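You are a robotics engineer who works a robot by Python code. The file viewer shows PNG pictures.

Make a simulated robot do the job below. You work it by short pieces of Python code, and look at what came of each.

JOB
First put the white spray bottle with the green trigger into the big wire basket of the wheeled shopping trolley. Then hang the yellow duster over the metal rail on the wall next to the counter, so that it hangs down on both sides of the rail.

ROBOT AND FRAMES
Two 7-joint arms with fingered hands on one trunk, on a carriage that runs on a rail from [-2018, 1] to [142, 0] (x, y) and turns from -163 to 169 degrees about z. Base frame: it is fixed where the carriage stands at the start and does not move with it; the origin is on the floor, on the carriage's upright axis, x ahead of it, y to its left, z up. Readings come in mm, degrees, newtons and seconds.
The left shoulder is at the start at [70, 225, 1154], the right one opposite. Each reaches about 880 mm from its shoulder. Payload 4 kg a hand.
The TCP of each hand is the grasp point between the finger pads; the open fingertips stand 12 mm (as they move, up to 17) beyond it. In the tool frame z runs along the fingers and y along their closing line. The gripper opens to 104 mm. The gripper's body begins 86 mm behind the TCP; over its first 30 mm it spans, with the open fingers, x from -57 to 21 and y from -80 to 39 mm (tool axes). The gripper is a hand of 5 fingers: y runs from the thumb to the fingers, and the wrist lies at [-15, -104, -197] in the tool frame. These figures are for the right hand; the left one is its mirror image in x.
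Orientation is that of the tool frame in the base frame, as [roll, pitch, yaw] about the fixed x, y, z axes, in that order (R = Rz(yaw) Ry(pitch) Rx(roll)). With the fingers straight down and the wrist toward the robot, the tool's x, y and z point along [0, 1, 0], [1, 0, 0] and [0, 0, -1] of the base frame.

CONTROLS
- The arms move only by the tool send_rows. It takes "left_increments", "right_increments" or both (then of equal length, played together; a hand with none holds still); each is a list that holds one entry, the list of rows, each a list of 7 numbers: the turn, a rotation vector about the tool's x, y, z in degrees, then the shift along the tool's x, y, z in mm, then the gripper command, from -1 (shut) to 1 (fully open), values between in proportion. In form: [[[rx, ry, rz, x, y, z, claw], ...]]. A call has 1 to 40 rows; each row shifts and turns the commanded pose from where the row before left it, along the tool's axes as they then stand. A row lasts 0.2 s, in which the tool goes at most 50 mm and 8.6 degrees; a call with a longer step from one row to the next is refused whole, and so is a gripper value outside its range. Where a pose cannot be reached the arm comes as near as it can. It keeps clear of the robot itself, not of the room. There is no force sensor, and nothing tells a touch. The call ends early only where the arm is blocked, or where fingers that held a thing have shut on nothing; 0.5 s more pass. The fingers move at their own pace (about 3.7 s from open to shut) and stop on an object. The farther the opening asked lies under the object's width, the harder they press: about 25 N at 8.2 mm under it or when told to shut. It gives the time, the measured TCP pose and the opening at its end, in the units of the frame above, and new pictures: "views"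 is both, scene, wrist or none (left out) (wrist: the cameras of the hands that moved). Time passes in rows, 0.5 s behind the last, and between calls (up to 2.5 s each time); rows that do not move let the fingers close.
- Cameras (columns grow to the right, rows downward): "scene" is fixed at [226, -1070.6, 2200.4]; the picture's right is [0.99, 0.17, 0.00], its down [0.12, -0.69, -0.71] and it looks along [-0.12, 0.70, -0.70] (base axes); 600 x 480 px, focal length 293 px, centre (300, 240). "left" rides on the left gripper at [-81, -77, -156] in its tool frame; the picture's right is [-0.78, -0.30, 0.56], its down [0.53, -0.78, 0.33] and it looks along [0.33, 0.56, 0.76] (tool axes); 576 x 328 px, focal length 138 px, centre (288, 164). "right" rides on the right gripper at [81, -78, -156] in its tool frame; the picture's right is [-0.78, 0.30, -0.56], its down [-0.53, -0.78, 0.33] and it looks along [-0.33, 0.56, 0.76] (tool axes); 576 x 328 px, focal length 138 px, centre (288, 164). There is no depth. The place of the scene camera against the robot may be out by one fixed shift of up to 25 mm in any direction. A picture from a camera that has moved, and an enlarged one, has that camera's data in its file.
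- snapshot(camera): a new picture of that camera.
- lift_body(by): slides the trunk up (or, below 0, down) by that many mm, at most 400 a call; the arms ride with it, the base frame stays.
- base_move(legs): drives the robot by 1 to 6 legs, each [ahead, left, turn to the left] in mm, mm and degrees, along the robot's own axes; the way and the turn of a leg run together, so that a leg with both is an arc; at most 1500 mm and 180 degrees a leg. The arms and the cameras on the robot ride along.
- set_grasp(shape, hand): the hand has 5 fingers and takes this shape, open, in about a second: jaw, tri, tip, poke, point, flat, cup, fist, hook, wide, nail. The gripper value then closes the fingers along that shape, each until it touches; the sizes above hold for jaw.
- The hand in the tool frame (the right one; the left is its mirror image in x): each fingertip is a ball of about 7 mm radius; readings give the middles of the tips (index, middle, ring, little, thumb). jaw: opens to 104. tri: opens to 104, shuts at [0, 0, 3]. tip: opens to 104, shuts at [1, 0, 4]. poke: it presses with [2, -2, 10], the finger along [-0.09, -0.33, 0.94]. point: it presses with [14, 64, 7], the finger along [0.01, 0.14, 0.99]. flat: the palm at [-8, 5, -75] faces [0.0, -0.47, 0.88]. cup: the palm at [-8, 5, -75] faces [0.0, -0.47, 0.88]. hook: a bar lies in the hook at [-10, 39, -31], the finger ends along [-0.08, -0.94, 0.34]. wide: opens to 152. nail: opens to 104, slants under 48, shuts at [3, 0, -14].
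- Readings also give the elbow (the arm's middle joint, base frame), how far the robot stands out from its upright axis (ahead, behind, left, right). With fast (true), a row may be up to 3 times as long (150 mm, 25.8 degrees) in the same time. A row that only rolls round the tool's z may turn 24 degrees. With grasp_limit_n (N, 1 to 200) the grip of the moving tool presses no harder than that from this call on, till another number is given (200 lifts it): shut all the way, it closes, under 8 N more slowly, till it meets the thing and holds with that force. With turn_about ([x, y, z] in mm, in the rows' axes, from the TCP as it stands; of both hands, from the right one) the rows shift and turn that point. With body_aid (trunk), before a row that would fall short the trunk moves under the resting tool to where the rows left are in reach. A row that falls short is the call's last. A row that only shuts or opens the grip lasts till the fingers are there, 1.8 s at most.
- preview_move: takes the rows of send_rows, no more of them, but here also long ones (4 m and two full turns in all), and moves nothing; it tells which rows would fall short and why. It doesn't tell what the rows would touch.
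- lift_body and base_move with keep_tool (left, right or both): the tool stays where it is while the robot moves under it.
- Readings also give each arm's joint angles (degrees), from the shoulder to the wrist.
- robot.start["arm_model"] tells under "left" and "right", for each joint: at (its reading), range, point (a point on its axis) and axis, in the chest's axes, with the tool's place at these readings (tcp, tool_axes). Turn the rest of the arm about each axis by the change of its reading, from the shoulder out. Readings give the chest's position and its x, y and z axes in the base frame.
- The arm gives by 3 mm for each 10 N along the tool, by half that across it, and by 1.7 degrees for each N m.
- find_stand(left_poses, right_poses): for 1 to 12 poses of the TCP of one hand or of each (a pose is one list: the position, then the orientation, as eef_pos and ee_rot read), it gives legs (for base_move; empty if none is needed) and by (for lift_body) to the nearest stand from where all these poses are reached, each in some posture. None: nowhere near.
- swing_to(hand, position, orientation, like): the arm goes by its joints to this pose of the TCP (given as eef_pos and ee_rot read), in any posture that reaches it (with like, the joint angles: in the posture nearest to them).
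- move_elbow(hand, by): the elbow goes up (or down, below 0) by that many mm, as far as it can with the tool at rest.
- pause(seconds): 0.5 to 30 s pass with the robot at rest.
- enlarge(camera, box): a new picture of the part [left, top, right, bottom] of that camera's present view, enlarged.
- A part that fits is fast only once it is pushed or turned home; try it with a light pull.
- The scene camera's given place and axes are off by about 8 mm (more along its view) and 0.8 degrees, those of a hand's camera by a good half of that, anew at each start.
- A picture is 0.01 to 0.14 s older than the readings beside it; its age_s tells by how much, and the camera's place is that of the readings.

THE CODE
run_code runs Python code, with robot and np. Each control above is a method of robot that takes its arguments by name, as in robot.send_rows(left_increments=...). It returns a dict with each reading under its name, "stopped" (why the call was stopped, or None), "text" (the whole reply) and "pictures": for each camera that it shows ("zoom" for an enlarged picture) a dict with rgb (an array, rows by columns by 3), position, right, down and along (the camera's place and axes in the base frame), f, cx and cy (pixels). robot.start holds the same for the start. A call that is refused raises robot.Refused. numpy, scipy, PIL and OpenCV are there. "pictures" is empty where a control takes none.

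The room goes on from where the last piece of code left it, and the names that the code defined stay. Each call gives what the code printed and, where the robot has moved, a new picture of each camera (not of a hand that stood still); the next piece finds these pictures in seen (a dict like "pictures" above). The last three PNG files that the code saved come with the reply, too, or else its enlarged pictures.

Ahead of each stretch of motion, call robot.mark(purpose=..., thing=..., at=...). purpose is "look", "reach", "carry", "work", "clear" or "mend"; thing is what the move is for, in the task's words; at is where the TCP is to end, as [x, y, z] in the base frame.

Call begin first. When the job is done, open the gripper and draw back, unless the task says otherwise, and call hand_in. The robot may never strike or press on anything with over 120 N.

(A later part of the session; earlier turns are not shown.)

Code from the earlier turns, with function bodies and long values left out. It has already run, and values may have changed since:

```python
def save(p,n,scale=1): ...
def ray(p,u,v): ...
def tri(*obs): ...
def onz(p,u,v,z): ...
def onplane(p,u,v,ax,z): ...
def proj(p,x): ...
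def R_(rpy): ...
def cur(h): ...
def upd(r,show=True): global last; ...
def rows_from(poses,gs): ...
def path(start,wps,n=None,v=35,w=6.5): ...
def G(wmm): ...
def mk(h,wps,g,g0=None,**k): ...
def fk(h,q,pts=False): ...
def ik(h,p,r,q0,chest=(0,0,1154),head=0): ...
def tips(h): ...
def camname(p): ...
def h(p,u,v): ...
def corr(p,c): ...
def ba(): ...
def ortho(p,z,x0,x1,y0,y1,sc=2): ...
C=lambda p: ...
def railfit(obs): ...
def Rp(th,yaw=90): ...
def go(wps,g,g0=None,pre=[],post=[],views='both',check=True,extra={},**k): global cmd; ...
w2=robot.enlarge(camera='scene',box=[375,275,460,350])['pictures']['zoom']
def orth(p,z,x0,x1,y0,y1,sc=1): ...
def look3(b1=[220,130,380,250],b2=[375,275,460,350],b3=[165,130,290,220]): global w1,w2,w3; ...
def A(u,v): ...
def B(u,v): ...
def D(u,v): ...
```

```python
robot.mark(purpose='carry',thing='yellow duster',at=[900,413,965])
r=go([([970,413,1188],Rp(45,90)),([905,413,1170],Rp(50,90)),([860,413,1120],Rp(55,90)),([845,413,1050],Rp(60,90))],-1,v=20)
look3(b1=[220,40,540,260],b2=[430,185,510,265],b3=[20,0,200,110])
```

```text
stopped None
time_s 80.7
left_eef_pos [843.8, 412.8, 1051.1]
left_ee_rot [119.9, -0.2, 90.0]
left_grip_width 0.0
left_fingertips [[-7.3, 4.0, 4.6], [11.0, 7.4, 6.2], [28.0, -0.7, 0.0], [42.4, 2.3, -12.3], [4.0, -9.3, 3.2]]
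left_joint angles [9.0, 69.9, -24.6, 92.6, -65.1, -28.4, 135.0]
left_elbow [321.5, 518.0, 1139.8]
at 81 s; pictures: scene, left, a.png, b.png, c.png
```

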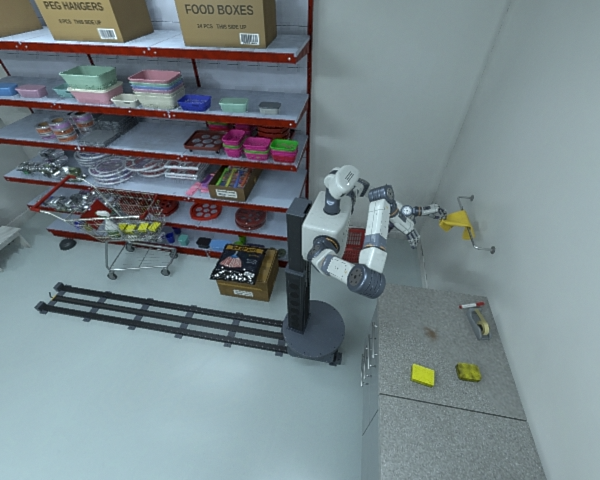

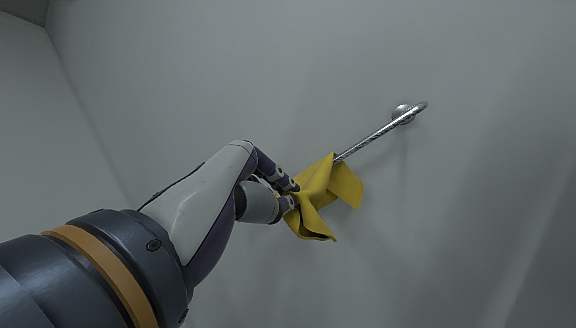

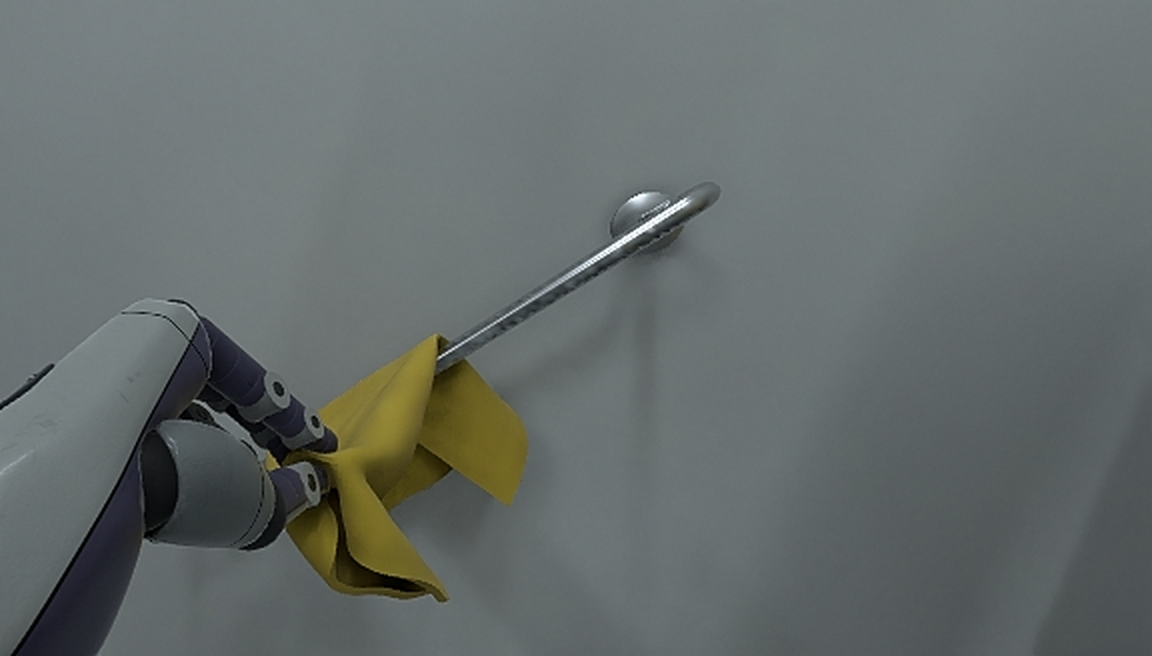

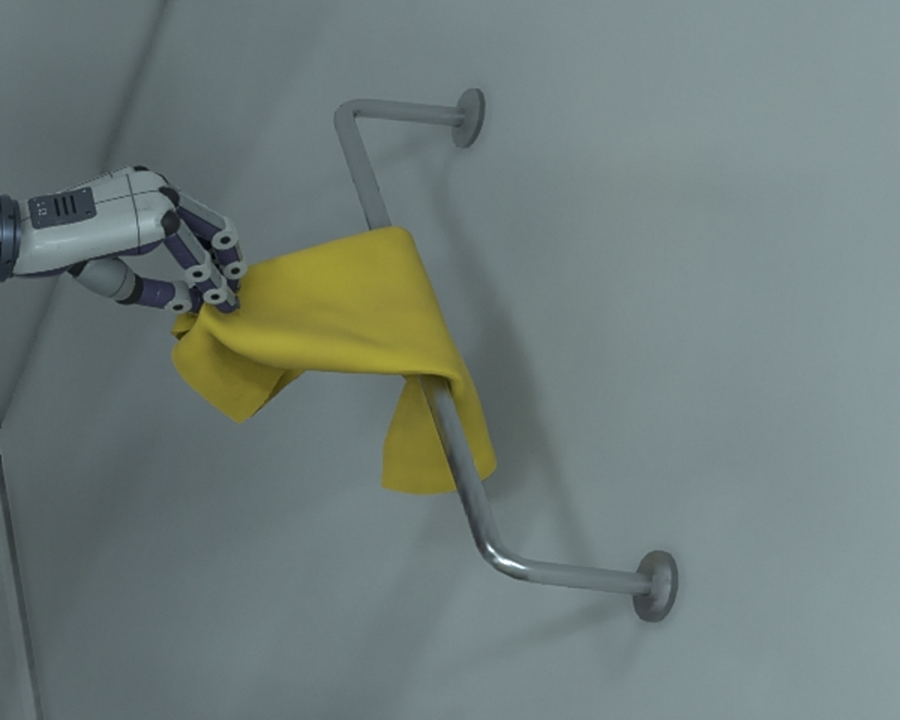

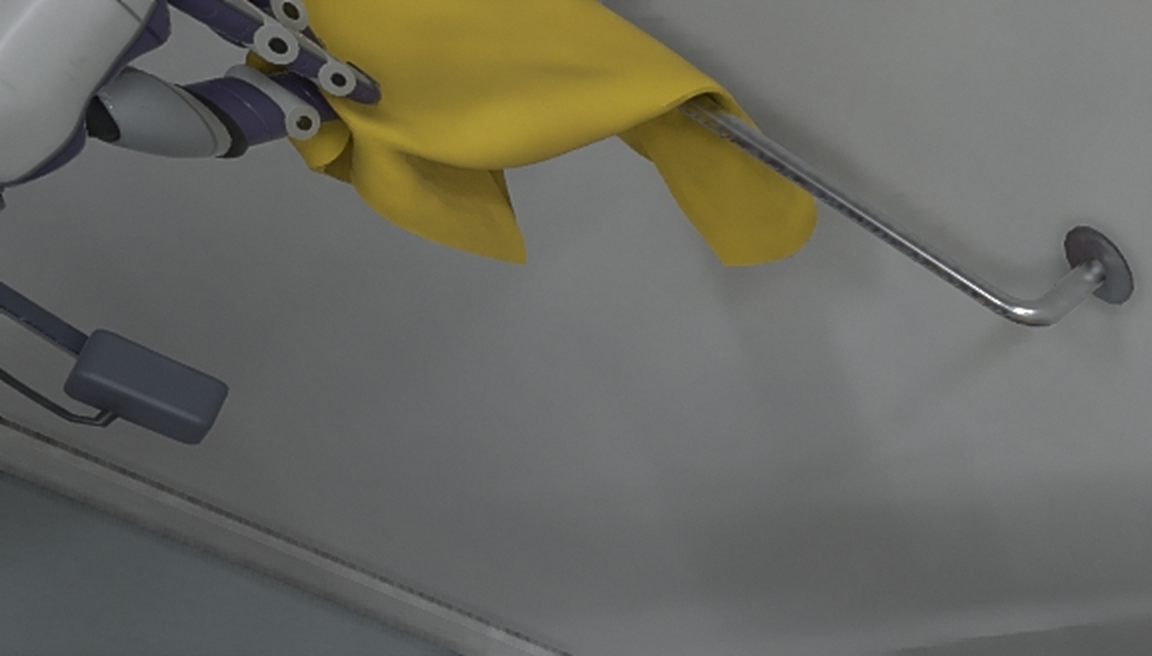

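```python
print('back near corner',tri(A(511,506),B(383,487),D(724,265)))
print('front near corner',tri(A(448,601),B(241,423),D(525,263)))
print('back fold',tri(A(528,435),B(495,465),D(817,212)))
print('top fold',tri(A(440,336),B(455,370),D(715,88)))
print('far fold',onz(C(w2),400/1.5,228/1.5,1070))
```

```text
back near corner (array([981.3, 371.7, 940.4]), [4.4, 1.9, 4.7])
front near corner (array([895.8, 417.1, 943.7]), [3.6, 1.1, 3.2])
back fold (array([1028.8,  343.2,  977.6]), [18.7, 14.5, 4.3])
top fold (array([ 974.7,  346. , 1066.7]), [4.2, 2.8, 2.3])
far fold [ 970.7  491.7 1070. ]
at 81 s; pictures: none, as the robot has not moved
```

```python
robot.mark(purpose='carry',thing='yellow duster',at=[900,413,982])
r=go([([868,413,1025],Rp(60,90)),([900,413,982],Rp(60,90))],-1,n=7)
look3(b1=[220,40,540,260],b2=[430,195,510,265],b3=[20,0,200,110])
```

```text
stopped None
time_s 82.6
left_eef_pos [899.7, 412.5, 984.4]
left_ee_rot [119.9, -0.1, 89.9]
left_grip_width 0.0
left_fingertips [[-7.3, 4.0, 4.6], [11.0, 7.4, 6.2], [28.0, -0.7, 0.0], [42.4, 2.3, -12.3], [4.0, -9.3, 3.2]]
left_joint angles [22.0, 55.1, -31.3, 71.3, -92.9, -23.3, 153.9]
left_elbow [369.7, 467.4, 1076.5]
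at 83 s; pictures: scene, left, a.png, b.png, c.png
```

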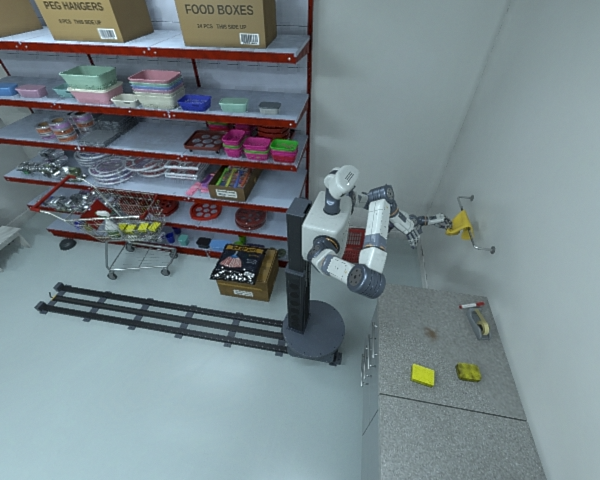

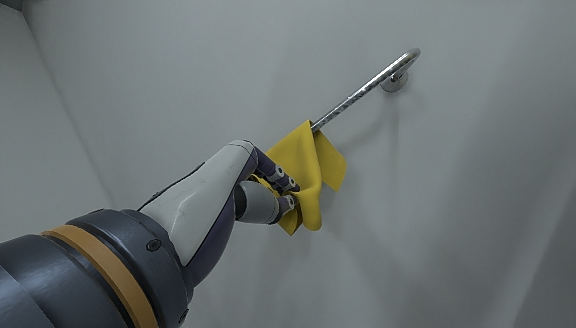

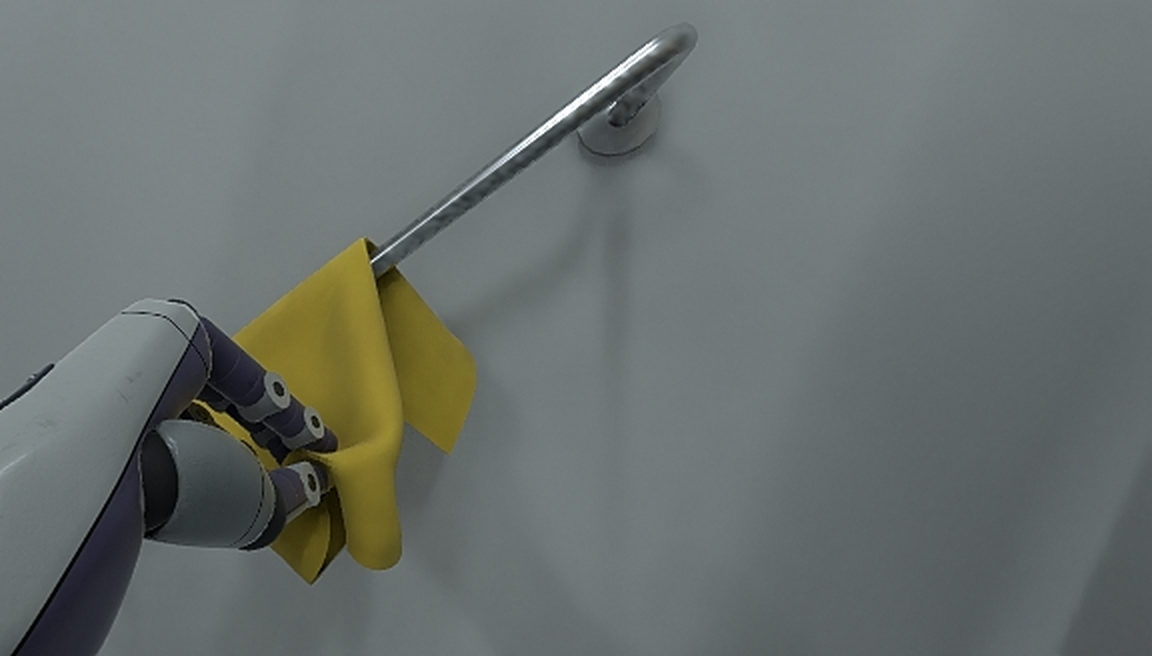

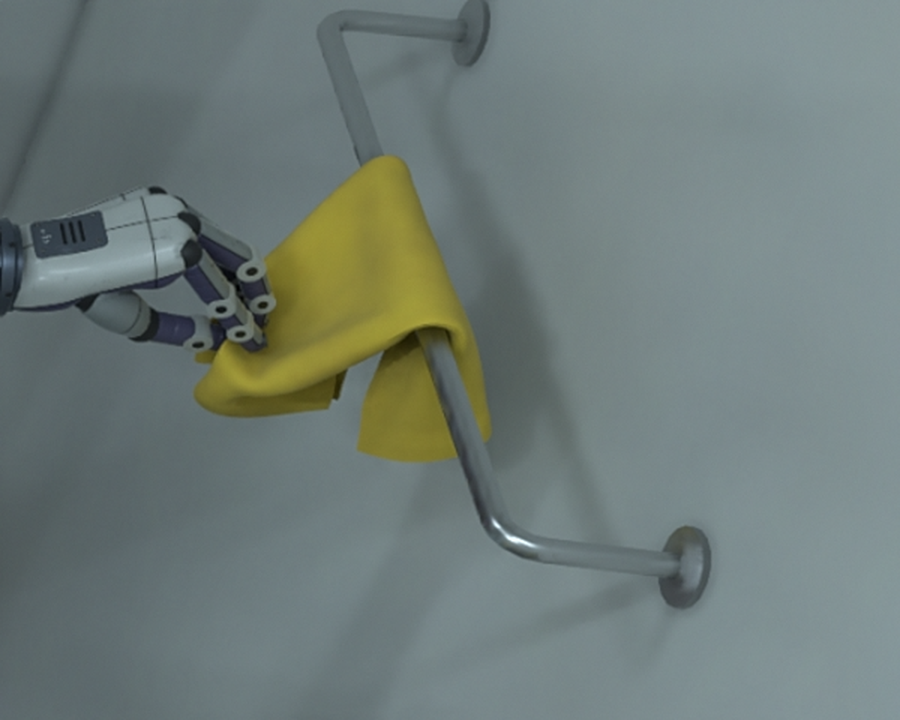

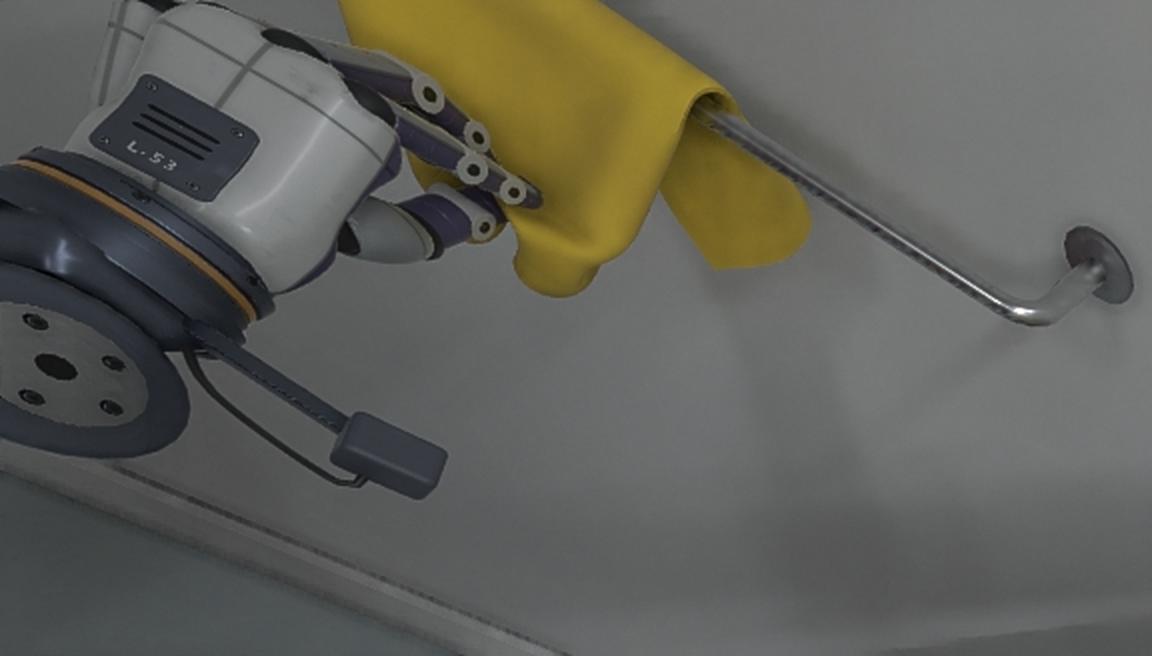

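```python
robot.mark(purpose='clear',thing='yellow duster',at=[865,413,975])
r=go([([900,413,976],Rp(57,90))],G(50),G(8),n=9)
look3(b1=[220,40,540,260],b2=[430,195,510,265],b3=[20,0,200,110])
```

```text
stopped None
time_s 84.9
left_eef_pos [899.1, 413.0, 978.2]
left_ee_rot [122.9, 0.0, 89.8]
left_grip_width 48.6
left_fingertips [[-5.7, 32.5, 4.3], [11.0, 32.0, 3.8], [27.8, 31.2, 1.5], [42.9, 34.1, -11.6], [0.1, -32.6, 3.6]]
left_joint angles [21.7, 55.1, -30.1, 71.9, -88.5, -19.8, 149.3]
left_elbow [369.4, 466.5, 1079.1]
at 85 s; pictures: scene, left, a.png, b.png, c.png
```

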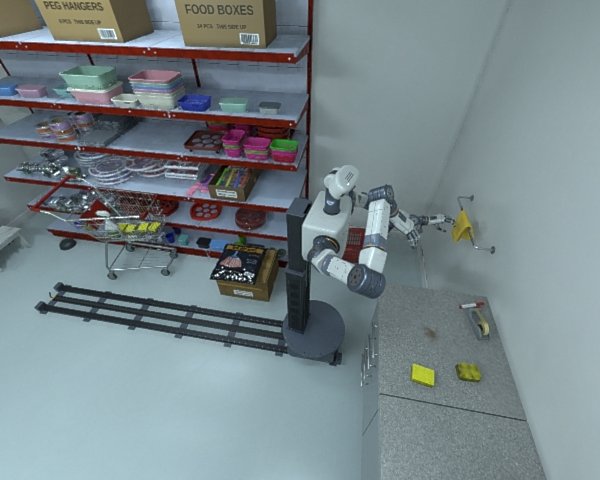

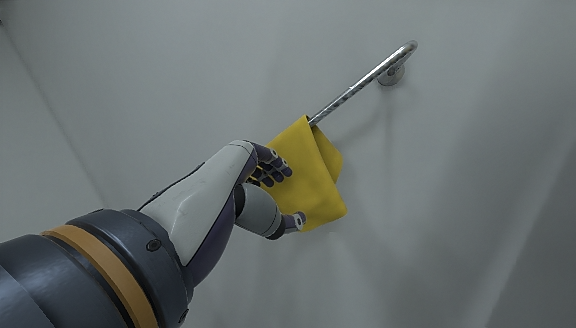

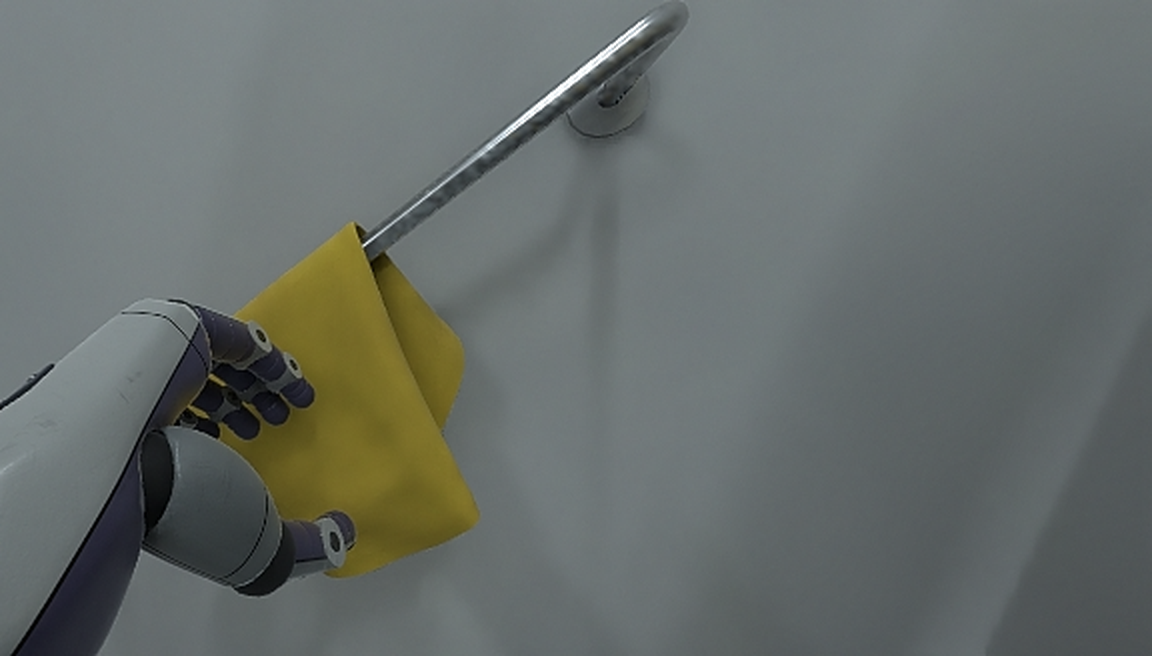

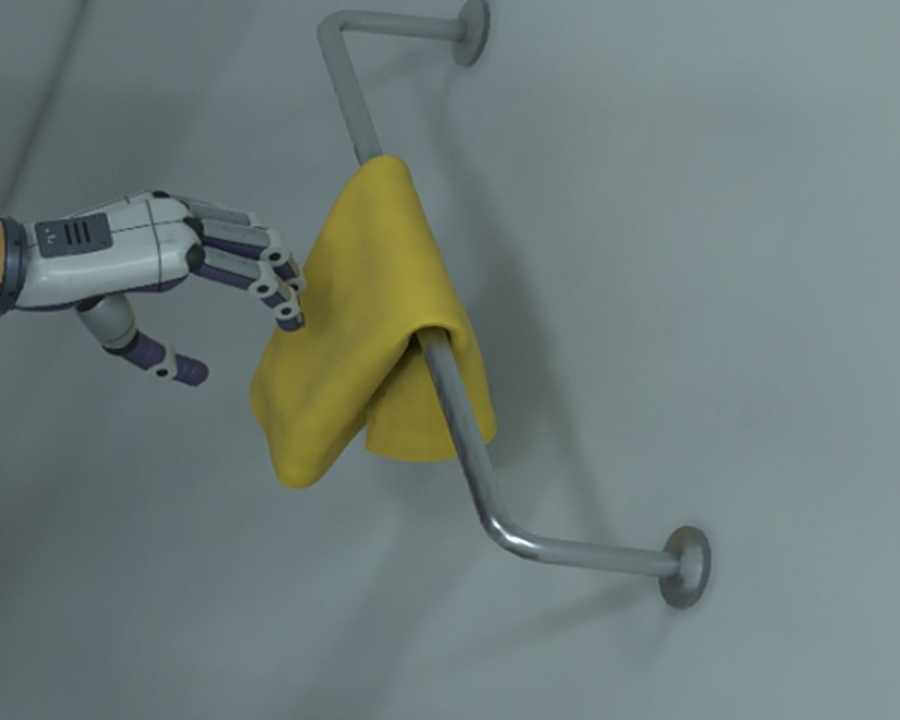

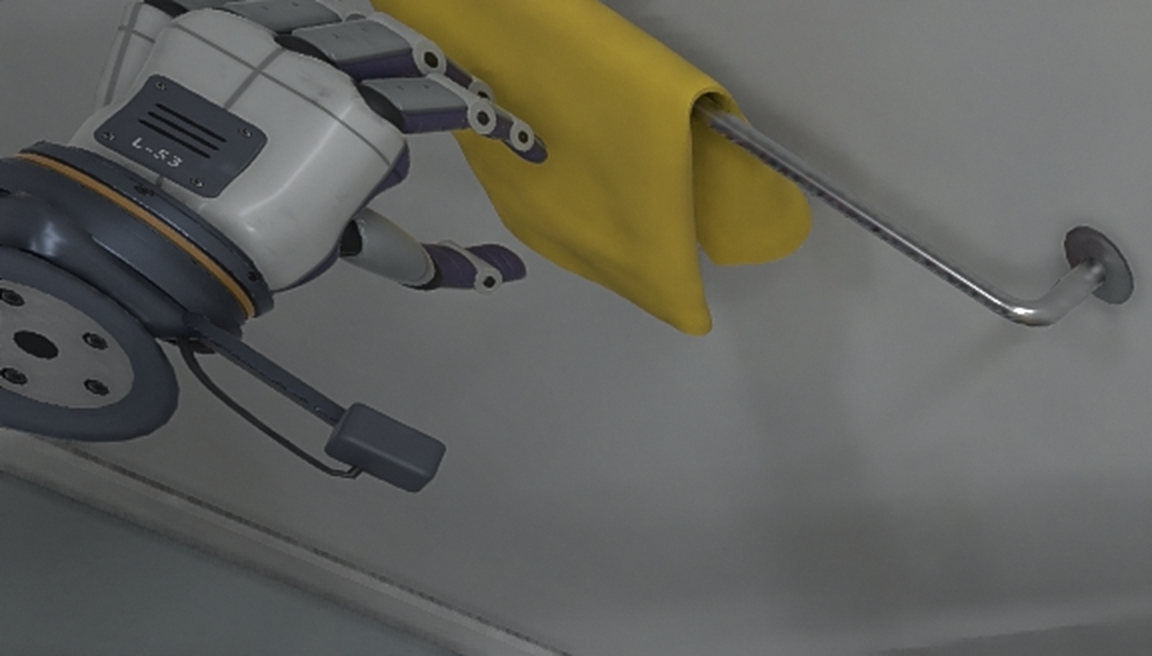

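```python
before=w2
robot.mark(purpose='clear',thing='yellow duster',at=[760,390,985])
r=go([([760,390,985],Rp(45,85))],1,G(50),n=8)
look3(b1=[220,60,440,220],b2=[430,195,510,265],b3=[20,0,200,110])
t=robot.enlarge(camera='scene',box=[20,160,200,290])['pictures']['zoom'];save(t,'a.png',1.5)
```

```text
stopped None
time_s 87.1
left_eef_pos [759.5, 389.2, 986.6]
left_ee_rot [134.7, 0.1, 84.9]
left_grip_width 102.9
left_fingertips [[-5.9, 57.3, 2.1], [11.5, 59.1, 4.0], [28.1, 58.5, 0.1], [43.9, 56.6, -19.0], [0.2, -58.5, 2.4]]
left_joint angles [-7.2, 85.1, -26.6, 105.6, -55.2, -32.8, 138.1]
left_elbow [302.2, 543.3, 1220.3]
at 87 s; pictures: scene, left, b.png, c.png, a.png
```

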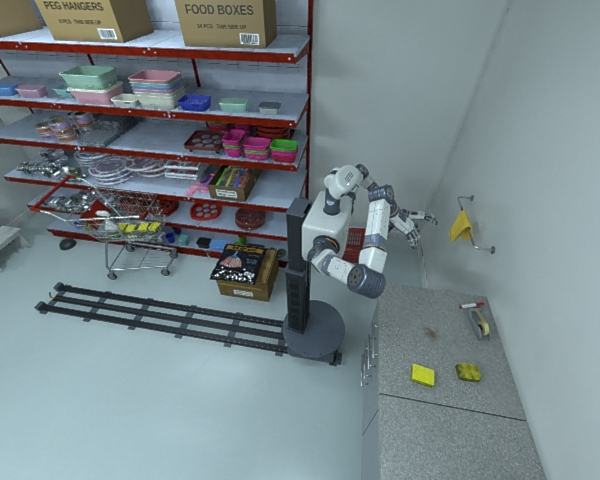

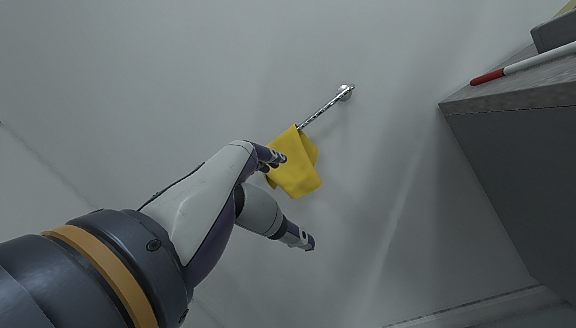

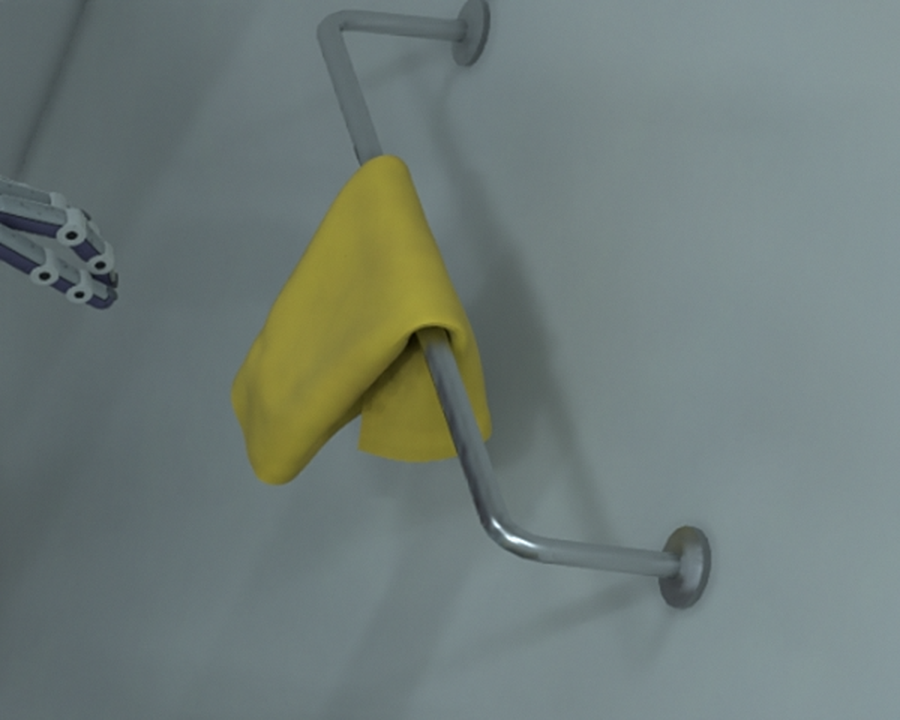

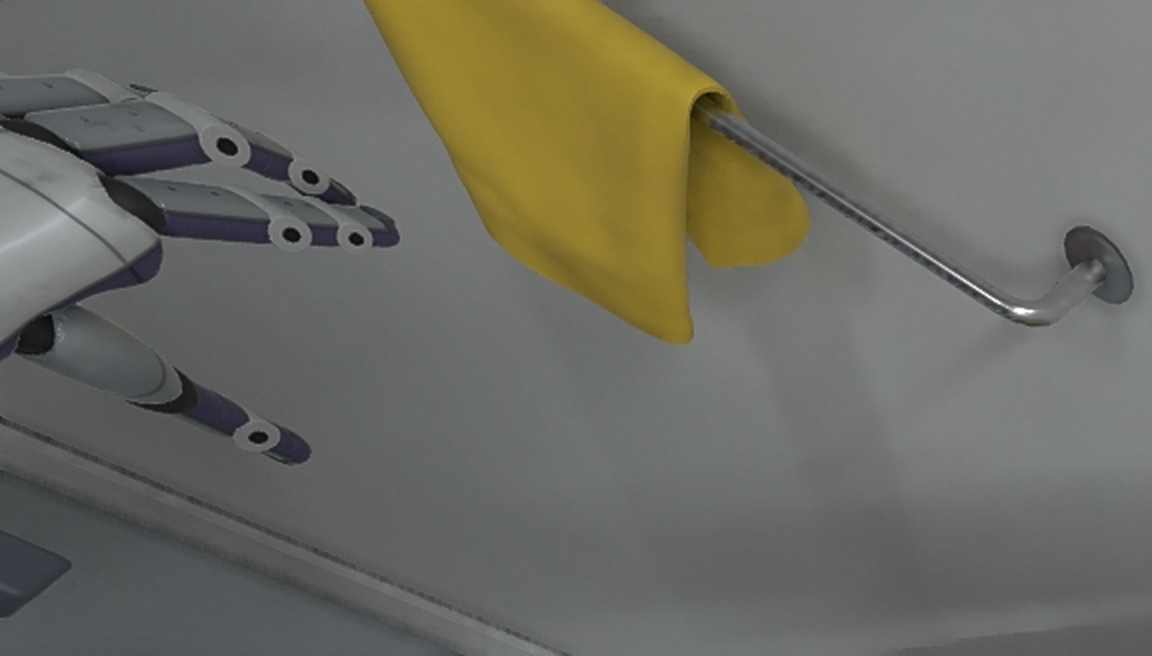

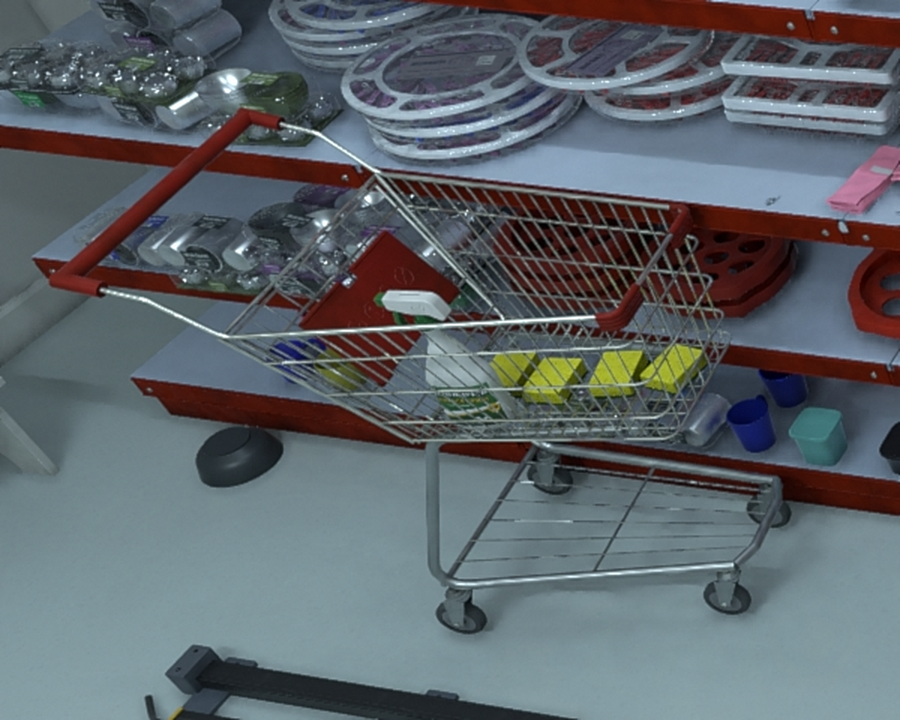

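```python
print('front',tri(B(275,484),D(684,344)),'back',tri(B(359,450),D(709,267)))
robot.pause(seconds=4)
look3(b1=[220,60,440,220],b2=[430,195,510,265],b3=[20,0,200,110])
```

```text
front (array([948.4, 391.5, 888.7]), [0.2, 0.2]) back (array([983. , 387.9, 928.9]), [1.0, 1.0])
at 91 s; pictures: scene, a.png, b.png, c.png
```

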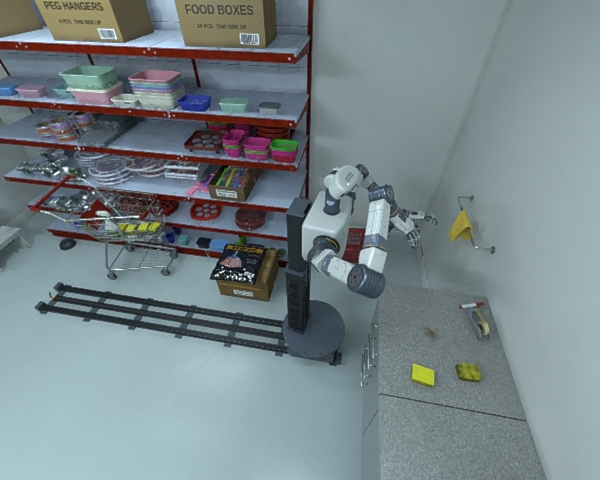

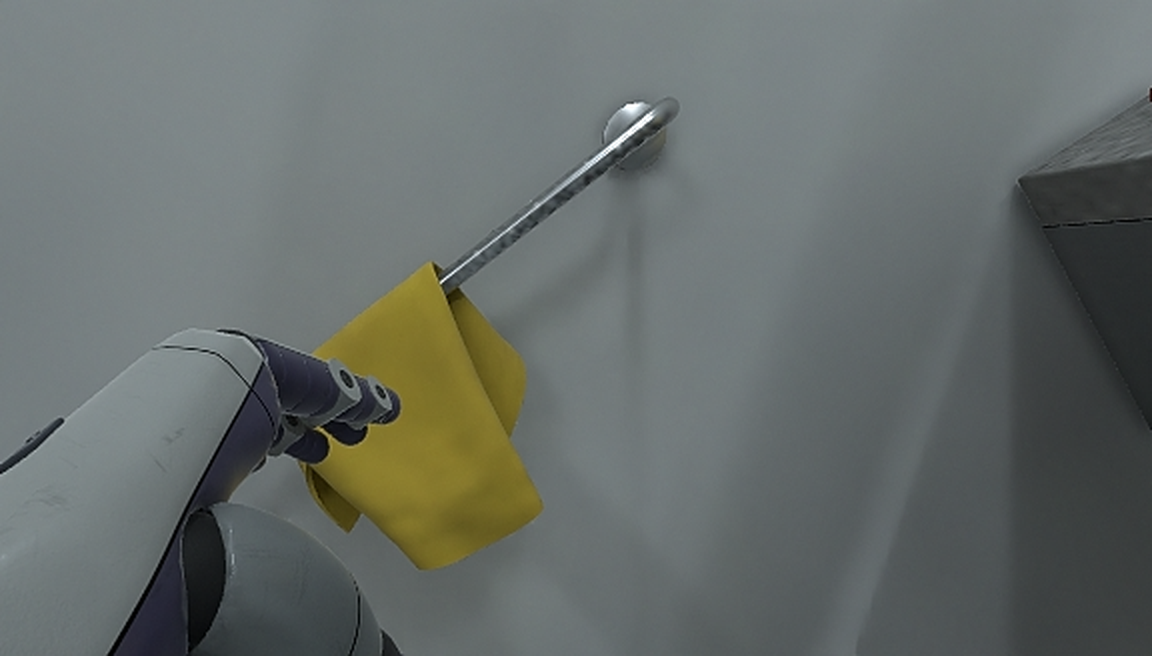

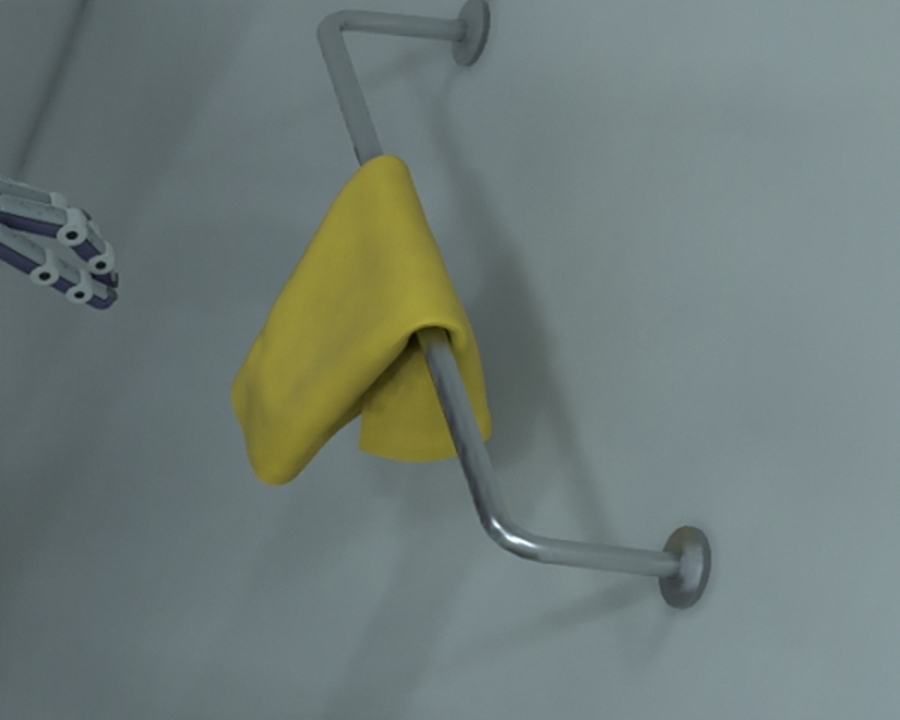

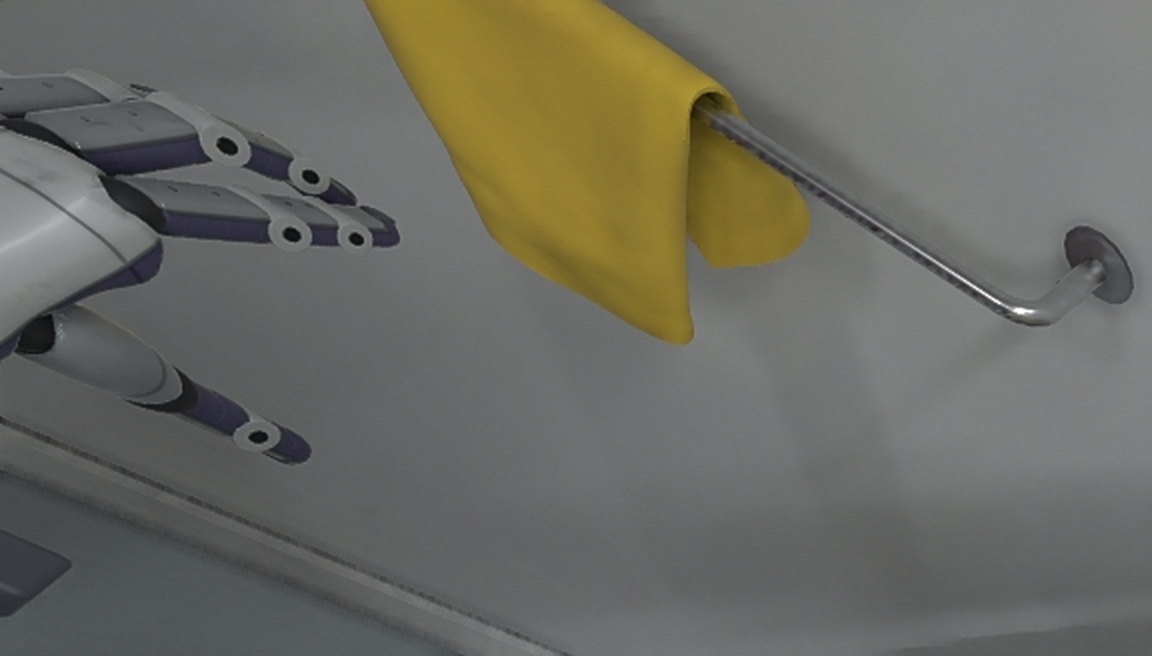

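Request:
hand_in()

```text
Handed in.
```

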